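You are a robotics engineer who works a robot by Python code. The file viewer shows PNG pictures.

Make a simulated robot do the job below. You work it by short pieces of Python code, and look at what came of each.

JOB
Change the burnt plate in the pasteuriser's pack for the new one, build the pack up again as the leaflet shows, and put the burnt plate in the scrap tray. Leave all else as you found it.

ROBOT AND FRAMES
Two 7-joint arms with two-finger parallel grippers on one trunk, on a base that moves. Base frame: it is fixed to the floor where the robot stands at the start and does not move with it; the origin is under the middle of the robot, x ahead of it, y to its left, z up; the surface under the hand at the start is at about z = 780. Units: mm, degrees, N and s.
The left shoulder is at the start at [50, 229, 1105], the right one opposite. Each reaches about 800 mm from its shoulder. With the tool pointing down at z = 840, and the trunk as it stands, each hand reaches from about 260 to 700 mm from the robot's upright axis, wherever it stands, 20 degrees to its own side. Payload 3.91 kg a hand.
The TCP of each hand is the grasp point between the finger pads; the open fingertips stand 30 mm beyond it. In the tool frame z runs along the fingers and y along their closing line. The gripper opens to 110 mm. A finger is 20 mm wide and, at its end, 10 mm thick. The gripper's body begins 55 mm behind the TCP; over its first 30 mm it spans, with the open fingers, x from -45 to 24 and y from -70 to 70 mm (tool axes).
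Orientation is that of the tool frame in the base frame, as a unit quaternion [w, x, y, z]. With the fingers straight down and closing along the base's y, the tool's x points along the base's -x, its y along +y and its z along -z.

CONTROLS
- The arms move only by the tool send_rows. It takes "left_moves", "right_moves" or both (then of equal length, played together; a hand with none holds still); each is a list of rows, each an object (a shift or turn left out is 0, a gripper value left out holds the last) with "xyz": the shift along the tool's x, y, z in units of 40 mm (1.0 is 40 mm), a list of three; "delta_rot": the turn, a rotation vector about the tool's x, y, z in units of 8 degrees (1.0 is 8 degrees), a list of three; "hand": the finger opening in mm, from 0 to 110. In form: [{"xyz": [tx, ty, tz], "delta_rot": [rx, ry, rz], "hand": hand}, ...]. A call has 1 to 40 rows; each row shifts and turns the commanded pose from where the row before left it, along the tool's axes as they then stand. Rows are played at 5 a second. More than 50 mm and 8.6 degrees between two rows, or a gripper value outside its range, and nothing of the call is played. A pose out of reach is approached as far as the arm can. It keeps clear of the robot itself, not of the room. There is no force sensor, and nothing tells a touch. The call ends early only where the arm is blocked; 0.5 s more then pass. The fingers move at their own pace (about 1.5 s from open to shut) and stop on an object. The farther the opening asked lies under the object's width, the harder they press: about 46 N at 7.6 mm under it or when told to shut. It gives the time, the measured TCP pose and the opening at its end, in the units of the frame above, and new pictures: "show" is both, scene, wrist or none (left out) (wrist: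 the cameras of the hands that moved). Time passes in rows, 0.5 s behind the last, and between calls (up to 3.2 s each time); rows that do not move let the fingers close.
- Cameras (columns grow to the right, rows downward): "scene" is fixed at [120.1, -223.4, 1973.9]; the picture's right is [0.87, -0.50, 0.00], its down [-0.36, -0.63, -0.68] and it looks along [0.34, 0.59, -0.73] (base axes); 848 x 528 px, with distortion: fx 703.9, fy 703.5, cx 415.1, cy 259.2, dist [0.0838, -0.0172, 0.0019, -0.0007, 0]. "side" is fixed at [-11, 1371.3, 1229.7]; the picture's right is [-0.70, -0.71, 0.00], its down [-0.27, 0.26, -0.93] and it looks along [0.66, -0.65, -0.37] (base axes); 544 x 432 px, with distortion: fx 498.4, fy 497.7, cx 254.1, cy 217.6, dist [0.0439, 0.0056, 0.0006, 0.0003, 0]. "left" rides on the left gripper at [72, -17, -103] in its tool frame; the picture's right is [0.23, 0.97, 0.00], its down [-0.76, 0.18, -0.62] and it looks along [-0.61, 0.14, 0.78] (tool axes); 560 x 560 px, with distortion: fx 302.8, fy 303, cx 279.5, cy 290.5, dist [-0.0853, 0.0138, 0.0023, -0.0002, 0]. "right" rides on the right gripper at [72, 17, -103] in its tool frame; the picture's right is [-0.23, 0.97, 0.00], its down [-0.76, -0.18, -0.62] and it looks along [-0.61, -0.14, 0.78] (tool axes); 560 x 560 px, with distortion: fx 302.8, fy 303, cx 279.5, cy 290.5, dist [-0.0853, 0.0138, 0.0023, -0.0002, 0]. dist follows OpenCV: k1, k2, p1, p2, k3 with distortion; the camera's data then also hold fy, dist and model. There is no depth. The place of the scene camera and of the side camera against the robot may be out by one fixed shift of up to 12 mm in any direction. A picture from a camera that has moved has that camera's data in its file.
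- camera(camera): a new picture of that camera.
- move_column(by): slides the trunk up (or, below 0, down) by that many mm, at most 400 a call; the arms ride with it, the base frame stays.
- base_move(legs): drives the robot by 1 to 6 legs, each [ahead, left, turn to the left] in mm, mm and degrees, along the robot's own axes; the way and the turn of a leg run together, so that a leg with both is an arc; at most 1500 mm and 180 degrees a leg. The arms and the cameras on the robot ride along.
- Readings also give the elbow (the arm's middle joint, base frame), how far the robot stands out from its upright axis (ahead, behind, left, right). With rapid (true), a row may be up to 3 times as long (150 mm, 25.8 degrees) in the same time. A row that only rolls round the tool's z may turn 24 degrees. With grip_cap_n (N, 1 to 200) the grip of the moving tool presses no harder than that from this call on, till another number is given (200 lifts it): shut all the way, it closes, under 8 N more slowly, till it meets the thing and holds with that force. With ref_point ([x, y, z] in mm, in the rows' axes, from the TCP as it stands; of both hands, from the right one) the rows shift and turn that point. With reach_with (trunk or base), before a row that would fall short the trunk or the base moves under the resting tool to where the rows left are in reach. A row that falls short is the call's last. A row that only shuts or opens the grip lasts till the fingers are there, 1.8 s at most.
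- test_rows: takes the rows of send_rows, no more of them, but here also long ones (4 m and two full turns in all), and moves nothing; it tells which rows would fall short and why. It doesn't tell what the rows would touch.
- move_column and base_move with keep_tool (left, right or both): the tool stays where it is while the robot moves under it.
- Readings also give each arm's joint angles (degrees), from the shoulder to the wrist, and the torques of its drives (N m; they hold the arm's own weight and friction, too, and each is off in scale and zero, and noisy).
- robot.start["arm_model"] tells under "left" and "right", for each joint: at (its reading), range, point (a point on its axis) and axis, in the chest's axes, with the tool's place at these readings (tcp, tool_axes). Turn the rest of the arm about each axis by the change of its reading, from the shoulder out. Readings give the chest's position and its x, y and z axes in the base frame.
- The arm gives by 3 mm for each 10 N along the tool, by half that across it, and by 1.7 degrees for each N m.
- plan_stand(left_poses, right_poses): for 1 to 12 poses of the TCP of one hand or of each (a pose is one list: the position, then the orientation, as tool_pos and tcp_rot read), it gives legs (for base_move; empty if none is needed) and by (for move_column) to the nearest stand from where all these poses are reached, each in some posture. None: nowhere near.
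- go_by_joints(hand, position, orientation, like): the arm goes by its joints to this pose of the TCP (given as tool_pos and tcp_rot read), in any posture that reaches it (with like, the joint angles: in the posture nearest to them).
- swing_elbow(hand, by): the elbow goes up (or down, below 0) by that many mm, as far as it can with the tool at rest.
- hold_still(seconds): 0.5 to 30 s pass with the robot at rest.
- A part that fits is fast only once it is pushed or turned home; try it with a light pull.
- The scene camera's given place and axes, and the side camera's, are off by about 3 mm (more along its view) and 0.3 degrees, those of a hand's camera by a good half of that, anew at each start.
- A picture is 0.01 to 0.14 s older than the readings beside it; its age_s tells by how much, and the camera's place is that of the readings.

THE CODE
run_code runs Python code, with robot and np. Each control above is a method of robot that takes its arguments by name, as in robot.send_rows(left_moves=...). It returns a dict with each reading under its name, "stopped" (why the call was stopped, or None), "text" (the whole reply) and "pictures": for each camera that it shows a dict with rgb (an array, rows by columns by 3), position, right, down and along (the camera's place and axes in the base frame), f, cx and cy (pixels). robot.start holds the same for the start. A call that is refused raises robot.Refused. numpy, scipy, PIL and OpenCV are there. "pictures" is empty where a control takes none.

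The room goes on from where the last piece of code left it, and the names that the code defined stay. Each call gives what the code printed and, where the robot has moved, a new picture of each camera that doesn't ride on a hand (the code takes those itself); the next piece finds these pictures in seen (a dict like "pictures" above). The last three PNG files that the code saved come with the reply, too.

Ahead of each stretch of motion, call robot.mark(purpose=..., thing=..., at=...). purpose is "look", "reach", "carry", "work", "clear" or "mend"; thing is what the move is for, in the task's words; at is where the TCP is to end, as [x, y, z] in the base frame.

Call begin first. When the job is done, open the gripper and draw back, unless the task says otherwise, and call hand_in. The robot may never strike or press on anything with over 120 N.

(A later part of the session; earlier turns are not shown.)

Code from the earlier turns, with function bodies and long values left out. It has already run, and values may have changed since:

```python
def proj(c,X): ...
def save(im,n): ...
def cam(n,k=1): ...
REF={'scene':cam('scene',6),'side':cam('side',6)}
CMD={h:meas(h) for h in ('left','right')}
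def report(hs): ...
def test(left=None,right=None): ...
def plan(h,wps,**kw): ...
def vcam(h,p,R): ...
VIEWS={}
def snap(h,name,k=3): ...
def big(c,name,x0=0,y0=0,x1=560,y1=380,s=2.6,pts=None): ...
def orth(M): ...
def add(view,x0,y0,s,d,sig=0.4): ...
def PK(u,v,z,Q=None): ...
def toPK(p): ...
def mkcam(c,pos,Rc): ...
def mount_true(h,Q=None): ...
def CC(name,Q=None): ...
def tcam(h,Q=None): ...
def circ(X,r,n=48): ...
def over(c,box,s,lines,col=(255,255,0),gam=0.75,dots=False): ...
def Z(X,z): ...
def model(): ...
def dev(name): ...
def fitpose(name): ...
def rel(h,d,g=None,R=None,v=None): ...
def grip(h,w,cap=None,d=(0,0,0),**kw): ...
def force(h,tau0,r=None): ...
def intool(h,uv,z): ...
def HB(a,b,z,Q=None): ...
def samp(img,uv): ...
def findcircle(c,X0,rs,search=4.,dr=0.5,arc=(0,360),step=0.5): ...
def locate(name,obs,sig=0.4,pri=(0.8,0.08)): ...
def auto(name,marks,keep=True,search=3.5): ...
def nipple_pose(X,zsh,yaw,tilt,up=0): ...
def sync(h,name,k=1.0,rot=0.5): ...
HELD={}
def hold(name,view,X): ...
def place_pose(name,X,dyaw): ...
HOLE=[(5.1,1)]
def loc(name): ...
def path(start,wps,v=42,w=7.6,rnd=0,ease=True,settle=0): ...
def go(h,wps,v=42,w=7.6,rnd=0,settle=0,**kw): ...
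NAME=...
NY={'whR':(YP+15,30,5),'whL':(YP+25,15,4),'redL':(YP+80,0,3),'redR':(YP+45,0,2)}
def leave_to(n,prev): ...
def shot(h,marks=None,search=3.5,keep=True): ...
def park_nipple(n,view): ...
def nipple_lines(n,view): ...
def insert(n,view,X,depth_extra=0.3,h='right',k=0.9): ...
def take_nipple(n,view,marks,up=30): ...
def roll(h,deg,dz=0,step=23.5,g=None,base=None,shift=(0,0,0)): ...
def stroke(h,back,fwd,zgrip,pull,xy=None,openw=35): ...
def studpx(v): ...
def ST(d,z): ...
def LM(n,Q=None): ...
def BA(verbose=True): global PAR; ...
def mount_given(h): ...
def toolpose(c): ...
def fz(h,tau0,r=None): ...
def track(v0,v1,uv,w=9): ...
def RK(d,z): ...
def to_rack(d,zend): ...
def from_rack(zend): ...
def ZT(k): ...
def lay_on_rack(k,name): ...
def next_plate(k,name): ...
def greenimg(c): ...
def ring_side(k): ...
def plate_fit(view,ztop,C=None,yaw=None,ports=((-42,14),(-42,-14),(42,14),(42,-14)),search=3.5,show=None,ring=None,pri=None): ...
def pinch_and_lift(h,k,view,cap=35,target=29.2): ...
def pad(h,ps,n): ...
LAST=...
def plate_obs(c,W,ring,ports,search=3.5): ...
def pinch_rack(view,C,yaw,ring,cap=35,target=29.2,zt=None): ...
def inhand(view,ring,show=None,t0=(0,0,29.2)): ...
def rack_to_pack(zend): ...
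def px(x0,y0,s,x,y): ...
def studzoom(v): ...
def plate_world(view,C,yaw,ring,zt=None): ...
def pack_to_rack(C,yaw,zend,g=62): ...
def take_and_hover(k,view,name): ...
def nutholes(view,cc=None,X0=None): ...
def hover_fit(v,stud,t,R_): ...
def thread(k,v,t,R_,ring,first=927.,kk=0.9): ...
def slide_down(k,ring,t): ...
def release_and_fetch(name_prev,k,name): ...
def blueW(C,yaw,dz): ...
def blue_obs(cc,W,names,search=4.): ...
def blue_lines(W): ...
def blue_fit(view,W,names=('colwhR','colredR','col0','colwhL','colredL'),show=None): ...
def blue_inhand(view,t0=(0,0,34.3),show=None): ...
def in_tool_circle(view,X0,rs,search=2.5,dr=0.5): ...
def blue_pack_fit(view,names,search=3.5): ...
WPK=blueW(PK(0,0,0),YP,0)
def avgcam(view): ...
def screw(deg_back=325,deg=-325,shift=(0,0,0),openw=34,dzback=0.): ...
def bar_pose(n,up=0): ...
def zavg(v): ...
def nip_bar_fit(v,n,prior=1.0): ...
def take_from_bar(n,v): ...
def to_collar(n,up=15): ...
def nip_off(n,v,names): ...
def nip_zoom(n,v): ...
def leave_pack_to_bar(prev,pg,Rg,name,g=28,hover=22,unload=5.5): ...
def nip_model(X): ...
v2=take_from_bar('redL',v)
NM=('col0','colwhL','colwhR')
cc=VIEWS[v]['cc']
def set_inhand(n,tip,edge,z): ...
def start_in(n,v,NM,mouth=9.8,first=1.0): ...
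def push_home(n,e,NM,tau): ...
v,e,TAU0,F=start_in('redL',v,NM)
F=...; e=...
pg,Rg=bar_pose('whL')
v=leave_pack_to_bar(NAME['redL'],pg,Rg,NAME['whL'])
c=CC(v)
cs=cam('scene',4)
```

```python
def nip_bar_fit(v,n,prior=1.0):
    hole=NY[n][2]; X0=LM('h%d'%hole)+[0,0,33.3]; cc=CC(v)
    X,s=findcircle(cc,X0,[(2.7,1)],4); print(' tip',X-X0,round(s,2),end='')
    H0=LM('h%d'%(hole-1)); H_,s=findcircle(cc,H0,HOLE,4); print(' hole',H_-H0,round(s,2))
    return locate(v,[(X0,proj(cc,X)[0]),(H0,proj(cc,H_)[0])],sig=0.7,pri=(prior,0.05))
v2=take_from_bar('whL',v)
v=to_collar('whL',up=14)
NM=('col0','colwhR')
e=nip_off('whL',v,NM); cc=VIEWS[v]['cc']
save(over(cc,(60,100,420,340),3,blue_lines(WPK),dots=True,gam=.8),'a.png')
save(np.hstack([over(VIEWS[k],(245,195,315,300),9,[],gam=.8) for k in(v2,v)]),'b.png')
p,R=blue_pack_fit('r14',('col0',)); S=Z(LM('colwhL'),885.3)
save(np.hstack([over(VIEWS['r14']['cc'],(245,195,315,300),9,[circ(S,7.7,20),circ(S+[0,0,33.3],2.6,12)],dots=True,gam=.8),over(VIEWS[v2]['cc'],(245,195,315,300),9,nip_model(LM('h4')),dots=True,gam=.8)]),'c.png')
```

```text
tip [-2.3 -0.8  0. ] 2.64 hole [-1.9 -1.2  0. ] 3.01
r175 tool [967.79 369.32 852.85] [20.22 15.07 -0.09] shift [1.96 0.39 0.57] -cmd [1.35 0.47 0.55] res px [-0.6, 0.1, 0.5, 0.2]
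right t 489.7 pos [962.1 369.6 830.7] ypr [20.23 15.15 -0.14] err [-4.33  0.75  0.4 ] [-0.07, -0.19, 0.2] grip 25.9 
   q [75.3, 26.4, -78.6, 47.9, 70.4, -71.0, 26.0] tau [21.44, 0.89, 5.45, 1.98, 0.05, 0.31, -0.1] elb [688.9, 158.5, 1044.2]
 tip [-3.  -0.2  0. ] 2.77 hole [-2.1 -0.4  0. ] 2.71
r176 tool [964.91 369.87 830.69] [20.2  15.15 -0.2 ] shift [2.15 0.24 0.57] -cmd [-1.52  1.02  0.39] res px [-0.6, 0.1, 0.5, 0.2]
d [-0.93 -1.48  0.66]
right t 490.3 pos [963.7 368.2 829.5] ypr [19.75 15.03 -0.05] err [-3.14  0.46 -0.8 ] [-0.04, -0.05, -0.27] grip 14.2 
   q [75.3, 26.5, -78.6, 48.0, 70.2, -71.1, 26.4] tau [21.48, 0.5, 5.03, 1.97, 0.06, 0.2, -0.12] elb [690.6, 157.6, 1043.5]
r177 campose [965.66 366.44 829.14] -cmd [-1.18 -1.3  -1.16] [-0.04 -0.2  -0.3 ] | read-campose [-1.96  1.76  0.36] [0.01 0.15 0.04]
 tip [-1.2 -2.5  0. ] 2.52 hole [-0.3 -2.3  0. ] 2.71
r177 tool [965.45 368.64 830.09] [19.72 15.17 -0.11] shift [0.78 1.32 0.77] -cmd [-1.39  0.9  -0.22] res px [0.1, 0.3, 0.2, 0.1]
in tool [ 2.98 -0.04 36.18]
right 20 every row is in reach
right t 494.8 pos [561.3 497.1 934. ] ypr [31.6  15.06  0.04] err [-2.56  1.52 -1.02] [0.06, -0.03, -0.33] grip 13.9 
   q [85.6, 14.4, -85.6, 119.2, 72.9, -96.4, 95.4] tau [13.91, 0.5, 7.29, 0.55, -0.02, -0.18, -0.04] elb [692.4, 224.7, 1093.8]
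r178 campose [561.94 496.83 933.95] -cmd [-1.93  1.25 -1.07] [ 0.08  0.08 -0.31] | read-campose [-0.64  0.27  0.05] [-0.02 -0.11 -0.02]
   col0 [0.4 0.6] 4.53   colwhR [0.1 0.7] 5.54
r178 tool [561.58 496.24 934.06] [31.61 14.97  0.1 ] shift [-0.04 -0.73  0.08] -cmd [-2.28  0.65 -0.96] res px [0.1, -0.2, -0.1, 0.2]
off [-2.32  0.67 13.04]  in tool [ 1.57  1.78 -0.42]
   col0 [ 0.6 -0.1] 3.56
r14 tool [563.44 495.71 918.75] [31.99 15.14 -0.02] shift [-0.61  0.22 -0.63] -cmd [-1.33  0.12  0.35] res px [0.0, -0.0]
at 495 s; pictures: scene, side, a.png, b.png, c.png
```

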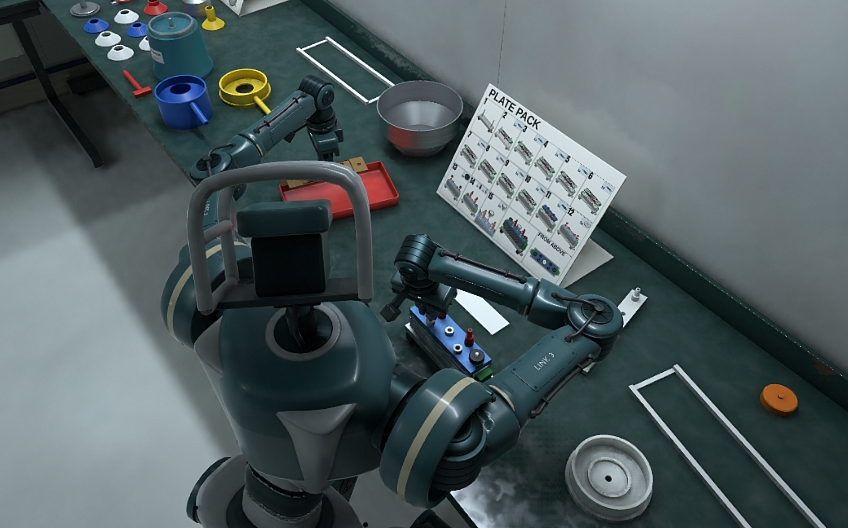

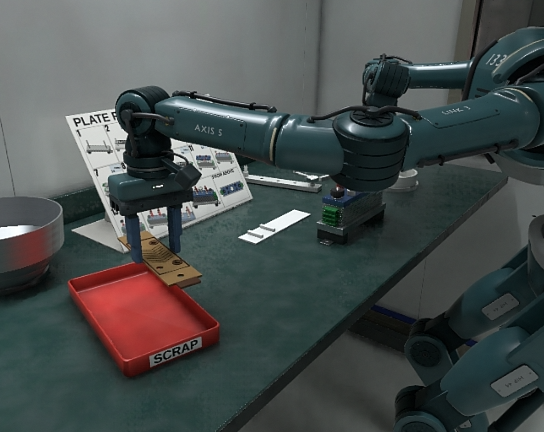

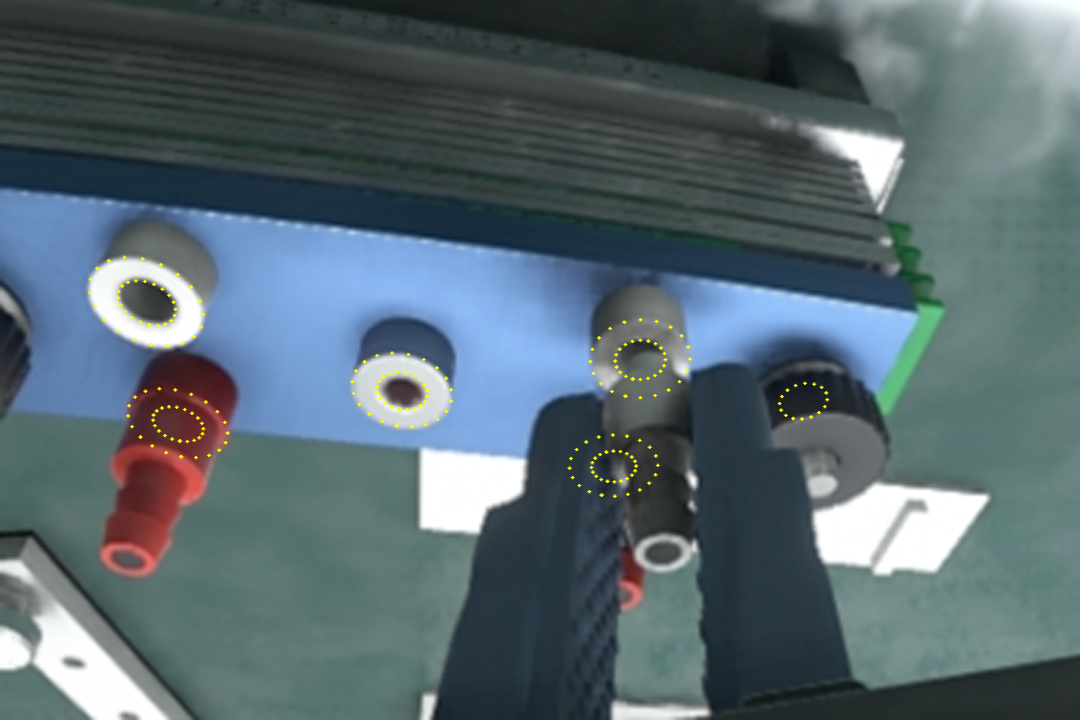

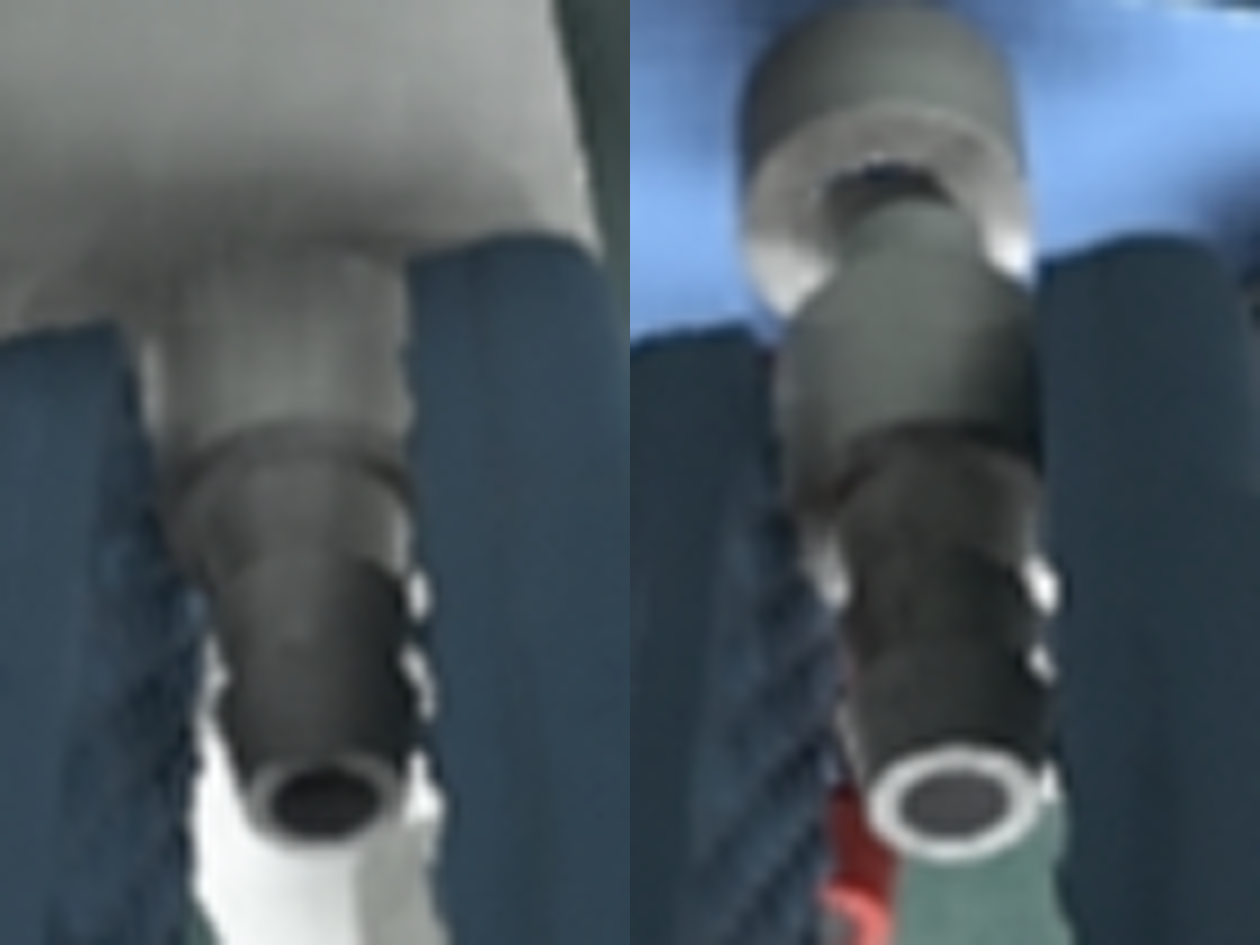

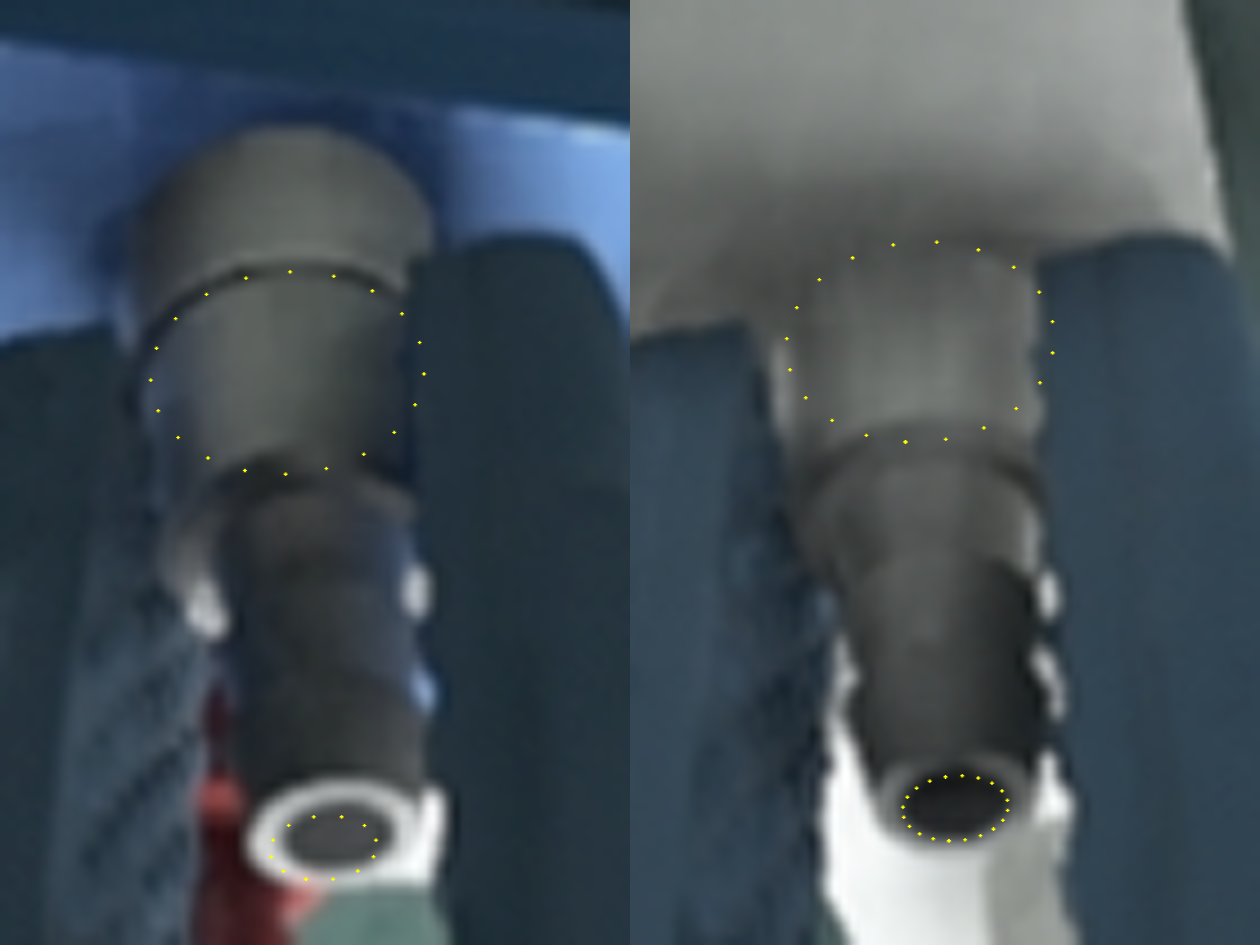

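```python
HELD['whL']['t']=np.array([2.85,-0.1,36.1])
v,e,TAU0,F=start_in('whL',v,NM)
if e[2]<6.2 and F[2]>-17: v,e,F=push_home('whL',e,NM,TAU0)
```

```text
col0 [0.4 0.6] 4.53   colwhR [0.1 0.7] 5.54
r178 tool [561.58 496.24 934.06] [31.61 14.97  0.1 ] shift [-0.04 -0.73  0.08] -cmd [-2.28  0.65 -0.96] res px [0.1, -0.2, -0.1, 0.2]
off [-2.19  0.67 13.15]  in tool [ 1.46  1.72 -0.39]
right t 495.4 pos [563.3 495.5 931.4] ypr [31.58 15.09  0.15] err [-2.43  0.49 -0.27] [0.17, 0.0, -0.31] grip 13.9 
   q [85.3, 14.9, -86.0, 119.5, 72.3, -96.1, 95.2] tau [14.29, 0.93, 6.84, 1.03, -0.09, 0.02, -0.1] elb [690.4, 223.1, 1092.3]
   col0 [1.6 0.1] 4.42   colwhR [1.3 0. ] 5.46
r179 tool [562.42 494.39 931.21] [31.75 15.09  0.14] shift [-0.91 -0.61 -0.36] -cmd [-3.3  -0.62 -0.46] res px [0.1, -0.2, -0.1, 0.1]
off [-1.3  -1.1  10.32]  in tool [ 1.63 -0.25 -0.44]
Traceback (most recent call last):
  File "code158", line 2, in <module>
    v,e,TAU0,F=start_in('whL',v,NM)
               ~~~~~~~~^^^^^^^^^^^^
  File "code155", line 9, in start_in
    assert np.linalg.norm(e[:2])<1.3
           ^^^^^^^^^^^^^^^^^^^^^^^^^
AssertionError
at 495 s; pictures: scene, side
```

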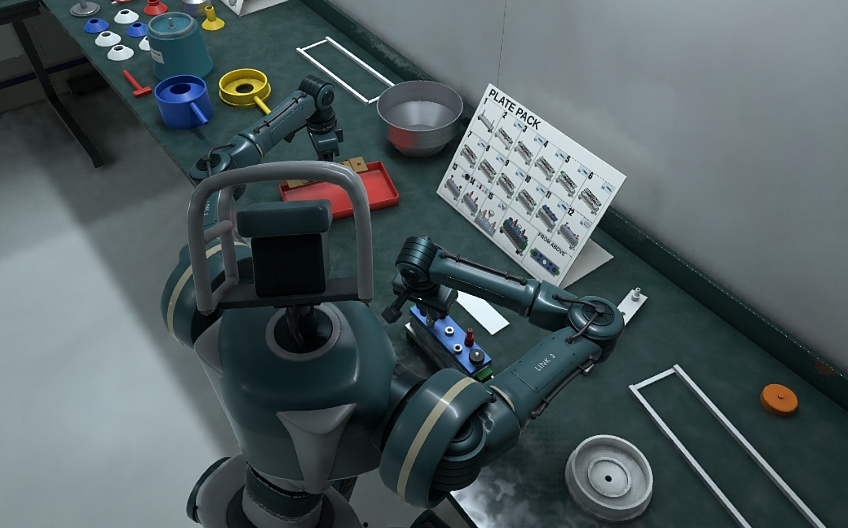

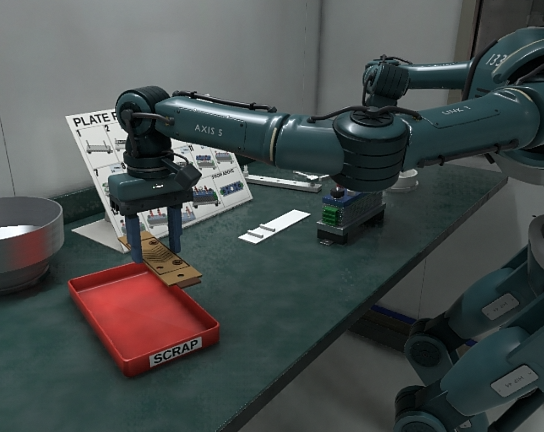

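```python
v='r179'
v,e,TAU0,F=start_in('whL',v,NM,mouth=9.2)
if e[2]<6.2 and F[2]>-17: v,e,F=push_home('whL',e,NM,TAU0)
```

```text
col0 [1.6 0.1] 4.42   colwhR [1.3 0. ] 5.46
r179 tool [562.42 494.39 931.21] [31.75 15.09  0.14] shift [-0.91 -0.61 -0.36] -cmd [-3.3  -0.62 -0.46] res px [0.1, -0.2, -0.1, 0.1]
off [-1.3  -1.1  10.32]  in tool [ 1.63 -0.25 -0.44]
right t 495.9 pos [564.2 497.1 930. ] ypr [31.6  15.06  0.04] err [-2.63  1.15 -0.56] [0.06, -0.03, -0.33] grip 13.9 
   q [85.2, 14.7, -86.1, 119.0, 72.2, -96.0, 94.9] tau [14.2, -0.14, 6.73, 1.04, -0.11, -0.01, -0.03] elb [687.9, 224.2, 1090.3]
   col0 [ 4.1 -0.7] 3.49   colwhR [ 3.6 -1. ] 5.17
r180 tool [563.69 496.48 930.18] [31.64 15.08  0.03] shift [-1.57  0.   -0.56] -cmd [-3.14  0.53 -0.38] res px [0.2, -0.3, -0.1, 0.2]
off [0.   0.91 9.28]  in tool [-0.47  0.78  0.13]
right t 497.1 pos [564.4 496.4 926.7] ypr [31.72 15.24  0.21] err [-2.43  1.27  4.43] [0.3, -0.1, -0.16] grip 13.9 
   q [84.7, 15.0, -86.6, 119.2, 71.3, -95.5, 94.8] tau [11.18, 0.93, 4.78, 0.78, 0.0, -0.19, -0.08] elb [689.0, 221.1, 1087.6]
F [ 1.07 -0.72 -8.09]
   col0 [0.5 0.4] 3.65   colwhR [-0.1  0.8] 5.39
r181 tool [564.09 495.65 925.69] [31.61 15.24  0.25] shift [-0.58 -0.59 -0.15] -cmd [-2.74  0.52  3.42] res px [0.1, -0.5, -0.2, 0.4]
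off [0.42 0.25 4.81]  in tool [-0.47 -0.    0.13]
right t 498.1 pos [564.7 496.3 919.7] ypr [31.54 15.29  0.46] err [-2.13  1.17  4.24] [0.53, -0.01, -0.27] grip 13.9 
   q [84.1, 15.2, -87.2, 119.4, 70.2, -95.0, 95.0] tau [10.42, 0.79, 3.38, 1.01, 0.42, -0.25, -0.08] elb [691.0, 220.8, 1082.9]
F [  0.21  -1.85 -10.91]
   col0 [1.8 2.1] 3.39   colwhR [1.2 2. ] 5.3
r182 tool [563.93 495.59 919.92] [31.62 15.4   0.38] shift [-0.83 -1.41 -0.2 ] -cmd [-2.9   0.46  4.46] res px [0.1, -0.4, -0.1, 0.3]
off [ 0.3   0.31 -0.94]  in tool [-0.4   0.1   0.11]
at 498 s; pictures: scene, side, a.png, b.png
```

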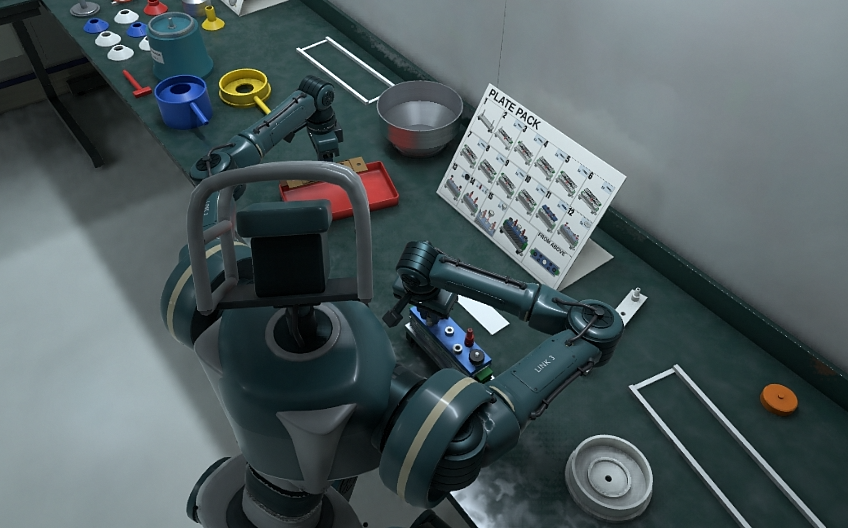

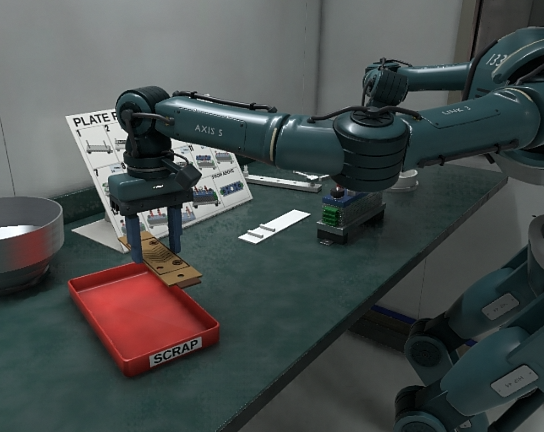

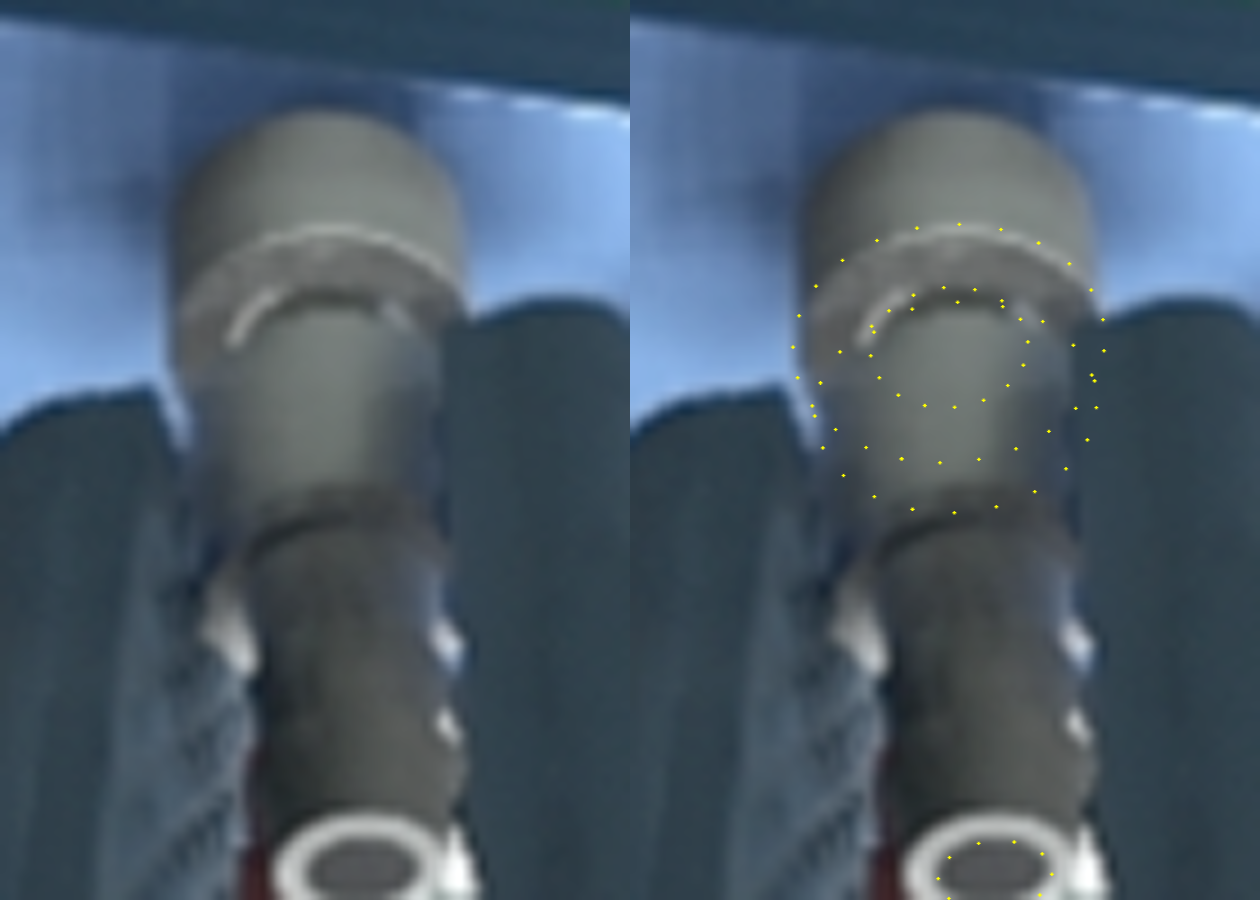

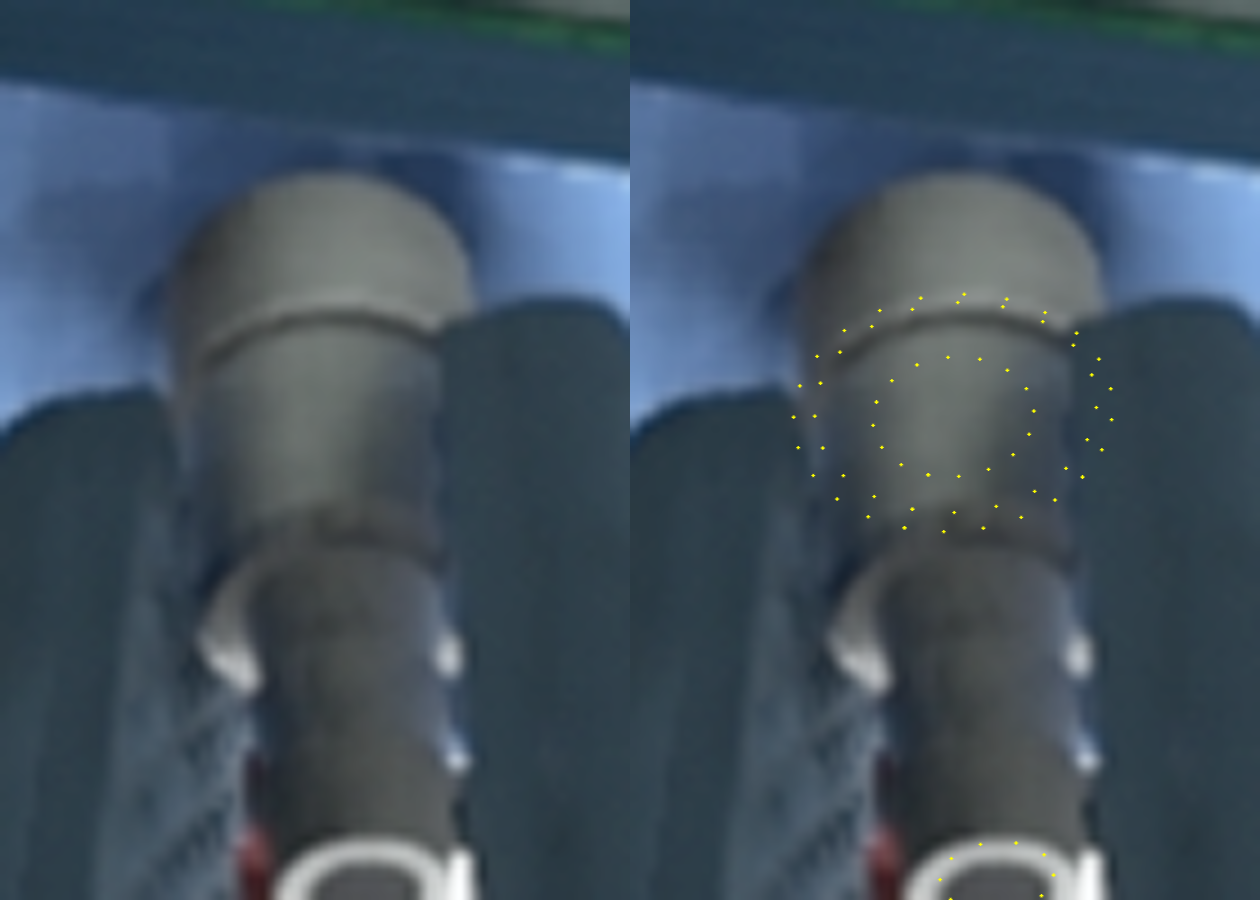

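```python
def prof_col(view,x0,x1,y0,y1):
    return VIEWS[view]['rgb'][y0:y1,x0:x1].astype(float).mean((1,2))
ims=[over(VIEWS['r14'],(250,200,310,260),12,[],gam=.7),over(VIEWS[v],(250,200,310,260),12,[],gam=.7)]
save(np.hstack(ims),'a.png')
for k in('r14',v): print(k,prof_col(k,275,282,203,235).round(0).astype(int).tolist())
print(CMD['right'][0],LAST['right_tool_pos'])
```

```text
r14 [36, 40, 40, 35, 31, 34, 53, 66, 67, 67, 67, 68, 71, 74, 77, 77, 79, 79, 81, 86, 80, 56, 53, 62, 65, 65, 65, 66, 67, 65, 65, 64]
r182 [47, 43, 39, 40, 57, 75, 79, 80, 82, 86, 87, 89, 90, 92, 93, 93, 95, 103, 101, 69, 48, 63, 78, 81, 80, 79, 77, 75, 73, 71, 71, 68]
[566.83 495.13 915.46] [564.7, 496.3, 919.7]
at 498 s; pictures: a.png
```

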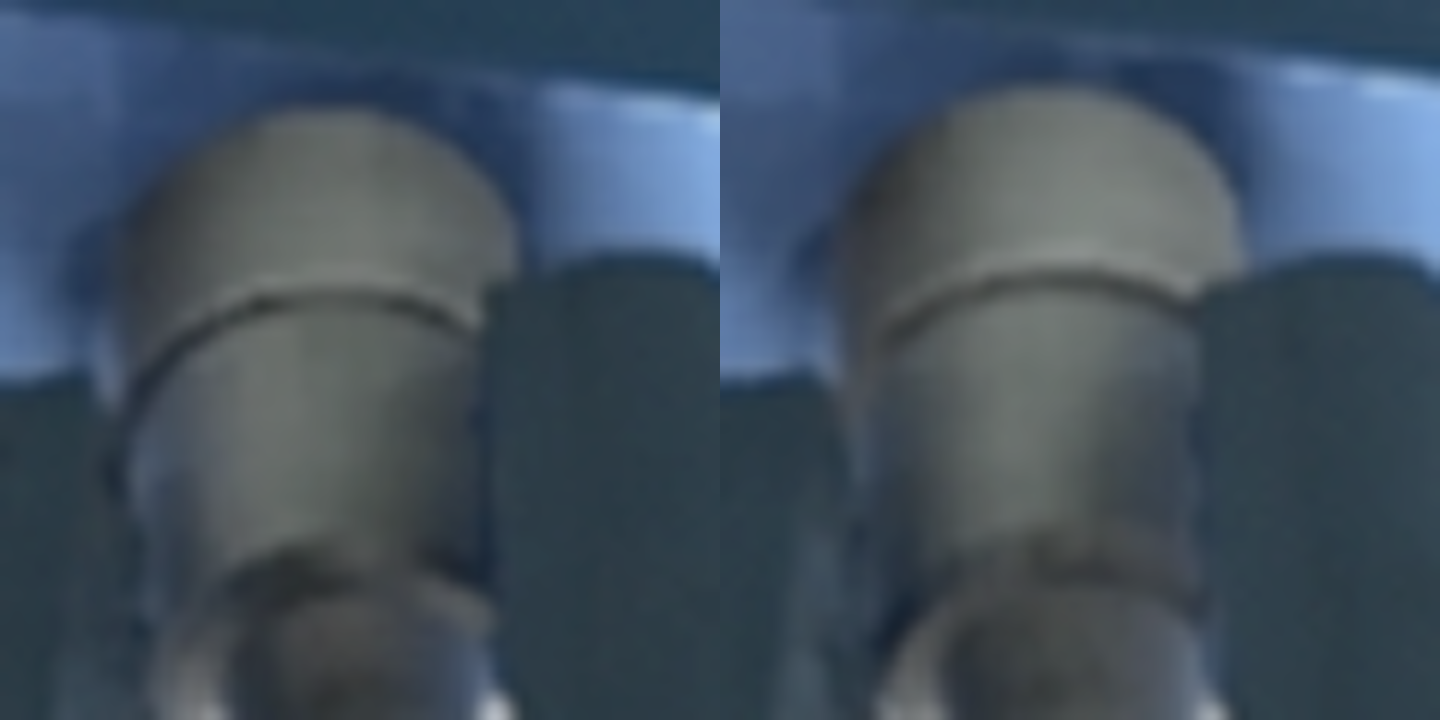

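```python
UPG=2.5
pg,Rg=bar_pose('whR')
v=leave_pack_to_bar(NAME['whL'],pg,Rg,NAME['whR'],unload=4.5)
c=CC(v)
save(over(c,(170,0,370,340),3,nip_model(LM('h5'))+[circ(LM('h%d'%i),5.1,16) for i in(3,4)],dots=True,gam=1),'a.png')
cs=cam('scene',4); save(np.hstack([over(cs,(400,290,505,395),7,[]),over(REF['scene'],(400,290,505,395),7,[])]),'c.png')
```

```text
right 19 every row is in reach
right t 503.2 pos [1008.4  384.8  851.7] ypr [19.81 30.08  0.41] err [-1.72 -0.01 -0.5 ] [0.36, 0.04, 0.01] grip 27.8 
   q [77.0, 26.7, -81.0, 47.7, 65.3, -57.5, 29.3] tau [22.51, 1.45, 5.91, 2.14, -0.05, 0.41, -0.06] elb [693.2, 154.4, 1051.4]
r183 campose [1009.41  384.9   852.19] -cmd [-0.71  0.09 -0.01] [0.24 0.09 0.12] | read-campose [-1.01 -0.1  -0.49] [ 0.12 -0.05 -0.11]
at 503 s; pictures: scene, side, a.png, c.png
```

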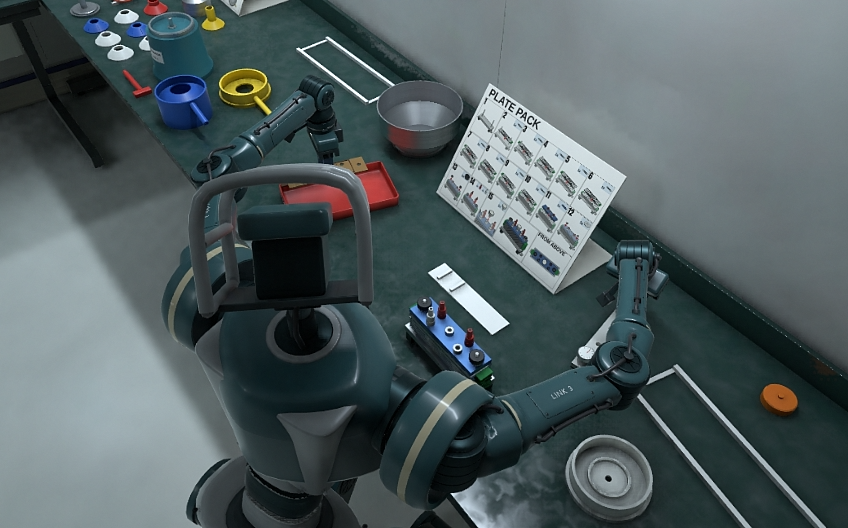

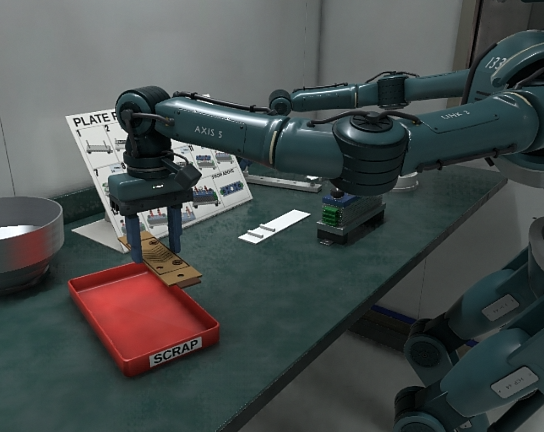

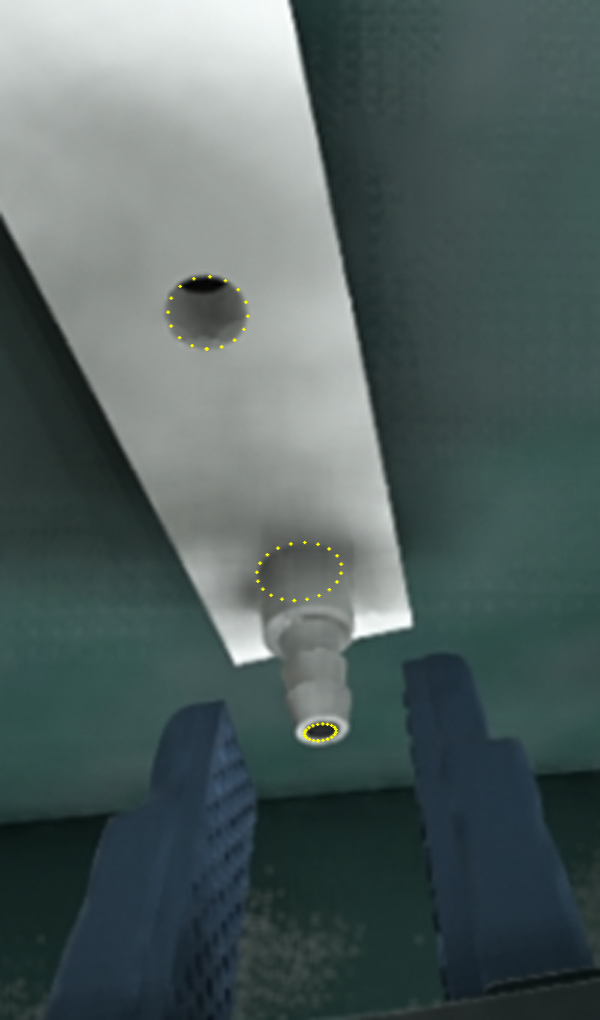

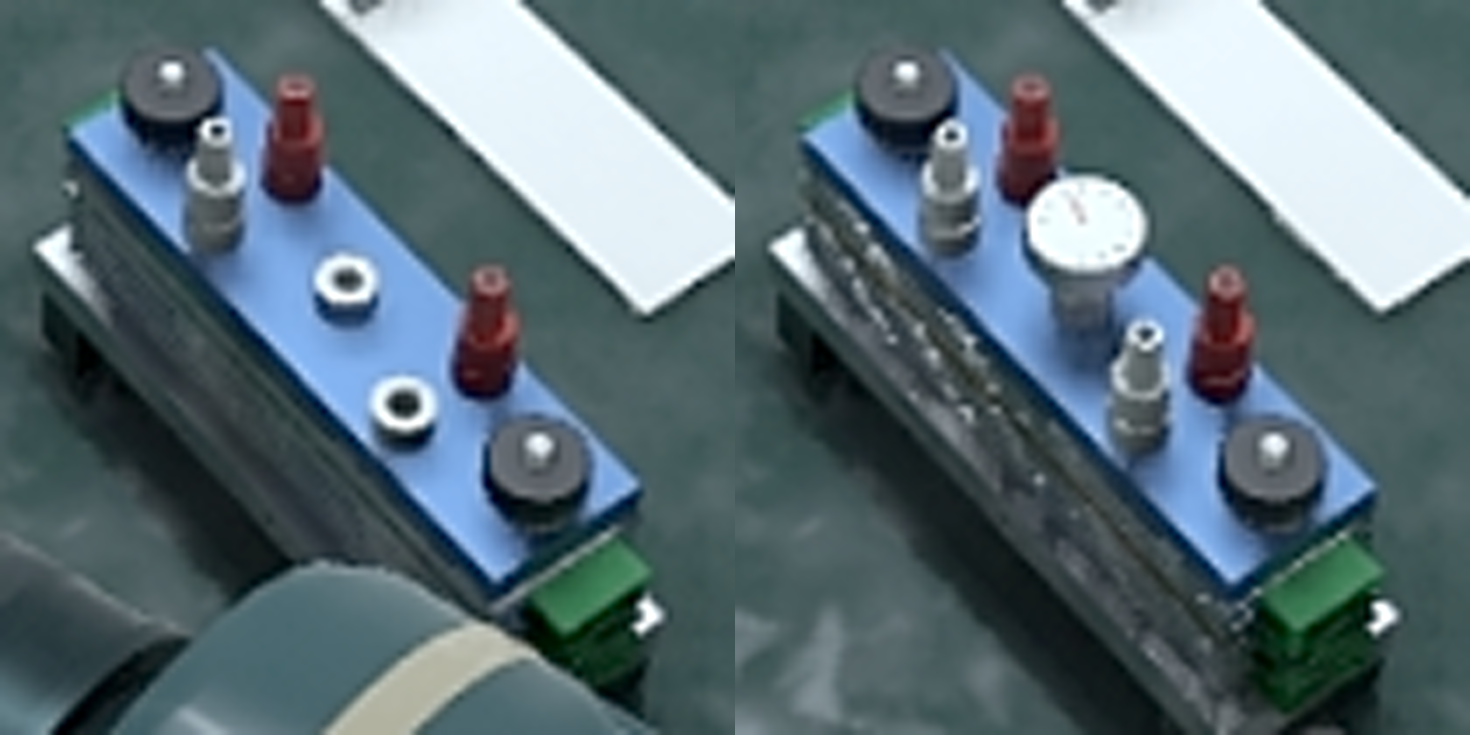

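```python
v2=take_from_bar('whR',v)
v=to_collar('whR',up=14)
cc=CC(v)
save(over(cc,(130,100,500,340),3,blue_lines(WPK),dots=True,gam=.8),'a.png')
save(np.hstack([over(VIEWS[k],(245,175,315,300),8,[],gam=.8) for k in(v2,v)]),'b.png')
p,R=blue_pack_fit('r9',('col0',)); S=Z(LM('colwhR'),885.3)
save(np.hstack([over(VIEWS['r9']['cc'],(245,195,315,300),9,[circ(S,7.7,20),circ(S+[0,0,33.3],2.6,12)],dots=True,gam=.8),over(VIEWS[v2]['cc'],(245,195,315,300),9,nip_model(LM('h5')),dots=True,gam=.8)]),'c.png')
e=nip_off('whR',v,('col0',))
```

```text
tip [-0.6  0.2  0. ] 2.76 hole [ 0.  -0.3  0. ] 2.32
r183 tool [1009.28  384.94  852.48] [19.97 30.    0.3 ] shift [0.38 0.09 0.53] -cmd [-0.84  0.13  0.28] res px [-0.8, 0.3, 0.6, -0.1]
right t 504.4 pos [1008.9  385.7  831.5] ypr [19.84 30.06  0.28] err [-1.22  0.89  1.3 ] [0.25, 0.02, -0.02] grip 25.8 
   q [75.1, 25.2, -80.8, 44.8, 64.8, -55.1, 28.4] tau [21.89, 1.26, 5.77, 1.64, -0.07, 0.53, 0.04] elb [689.5, 164.6, 1039.8]
 tip [-4.4 -1.6  0. ] 2.58 hole [-2.  -1.6  0. ] 1.83
r184 tool [1010.27  385.7   831.17] [19.91 29.89  0.22] shift [0.98 0.6  0.67] -cmd [0.15 0.9  0.97] res px [-0.8, 0.1, 0.7, 0.1]
d [ 0.87 -0.8   0.62]
right t 505.4 pos [1008.6  386.   831.5] ypr [20.08 30.22 -0.18] err [-1.52  1.19  1.3 ] [-0.07, -0.26, -0.0] grip 14.4 
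   q [75.1, 25.3, -81.0, 45.3, 64.2, -55.0, 29.0] tau [22.11, 1.41, 5.38, 1.95, -0.03, 0.51, -0.03] elb [690.1, 166.7, 1037.6]
r185 campose [1009.72  385.66  829.34] -cmd [-0.4   0.86 -0.86] [ 0.03 -0.43  0.05] | read-campose [-1.12  0.34  2.16] [-0.1   0.17 -0.05]
 tip [-4.3  0.5  0. ] 2.43 hole [-1.8 -0.6  0. ] 1.72
r185 tool [1010.07  385.7   830.99] [20.1  30.42 -0.13] shift [ 0.91 -0.13  0.57] -cmd [-0.05  0.89  0.79] res px [-3.0, 0.3, 1.2, 0.1]
in tool [ 9.01 -0.79 37.16]
right 20 every row is in reach
right t 509.7 pos [569.1 415.1 934.9] ypr [21.86 29.84 -0.1 ] err [-0.16  2.85 -1.09] [-0.14, 0.12, -0.13] grip 14.4 
   q [95.5, 23.8, -95.5, 140.4, 64.4, -98.5, 117.8] tau [12.15, -0.14, 6.14, 0.43, -0.27, -0.32, -0.11] elb [696.6, 174.0, 1129.9]
r186 campose [569.58 414.27 934.85] -cmd [ 0.32  2.02 -1.14] [-0.19  0.02 -0.  ] | read-campose [-0.48  0.83  0.05] [ 0.05  0.1  -0.13]
   col0 [0.2 0.2] 4.14
r9 tool [571.01 411.86 916.9 ] [21.6  29.9   0.31] shift [ 0.46 -0.04  0.7 ] -cmd [ 1.9   0.84 -0.9 ] res px [-0.0, 0.0]
   col0 [2.  0.7] 4.13
r186 tool [568.88 414.28 933.9 ] [22.04 29.9  -0.2 ] shift [-0.46 -0.41 -0.97] -cmd [-0.38  2.03 -2.08] res px [-0.0, -0.1]
off [-0.4  1.9 11.9]  in tool [-0.3   1.91  0.17]
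at 510 s; pictures: scene, side, a.png, b.png, c.png
```

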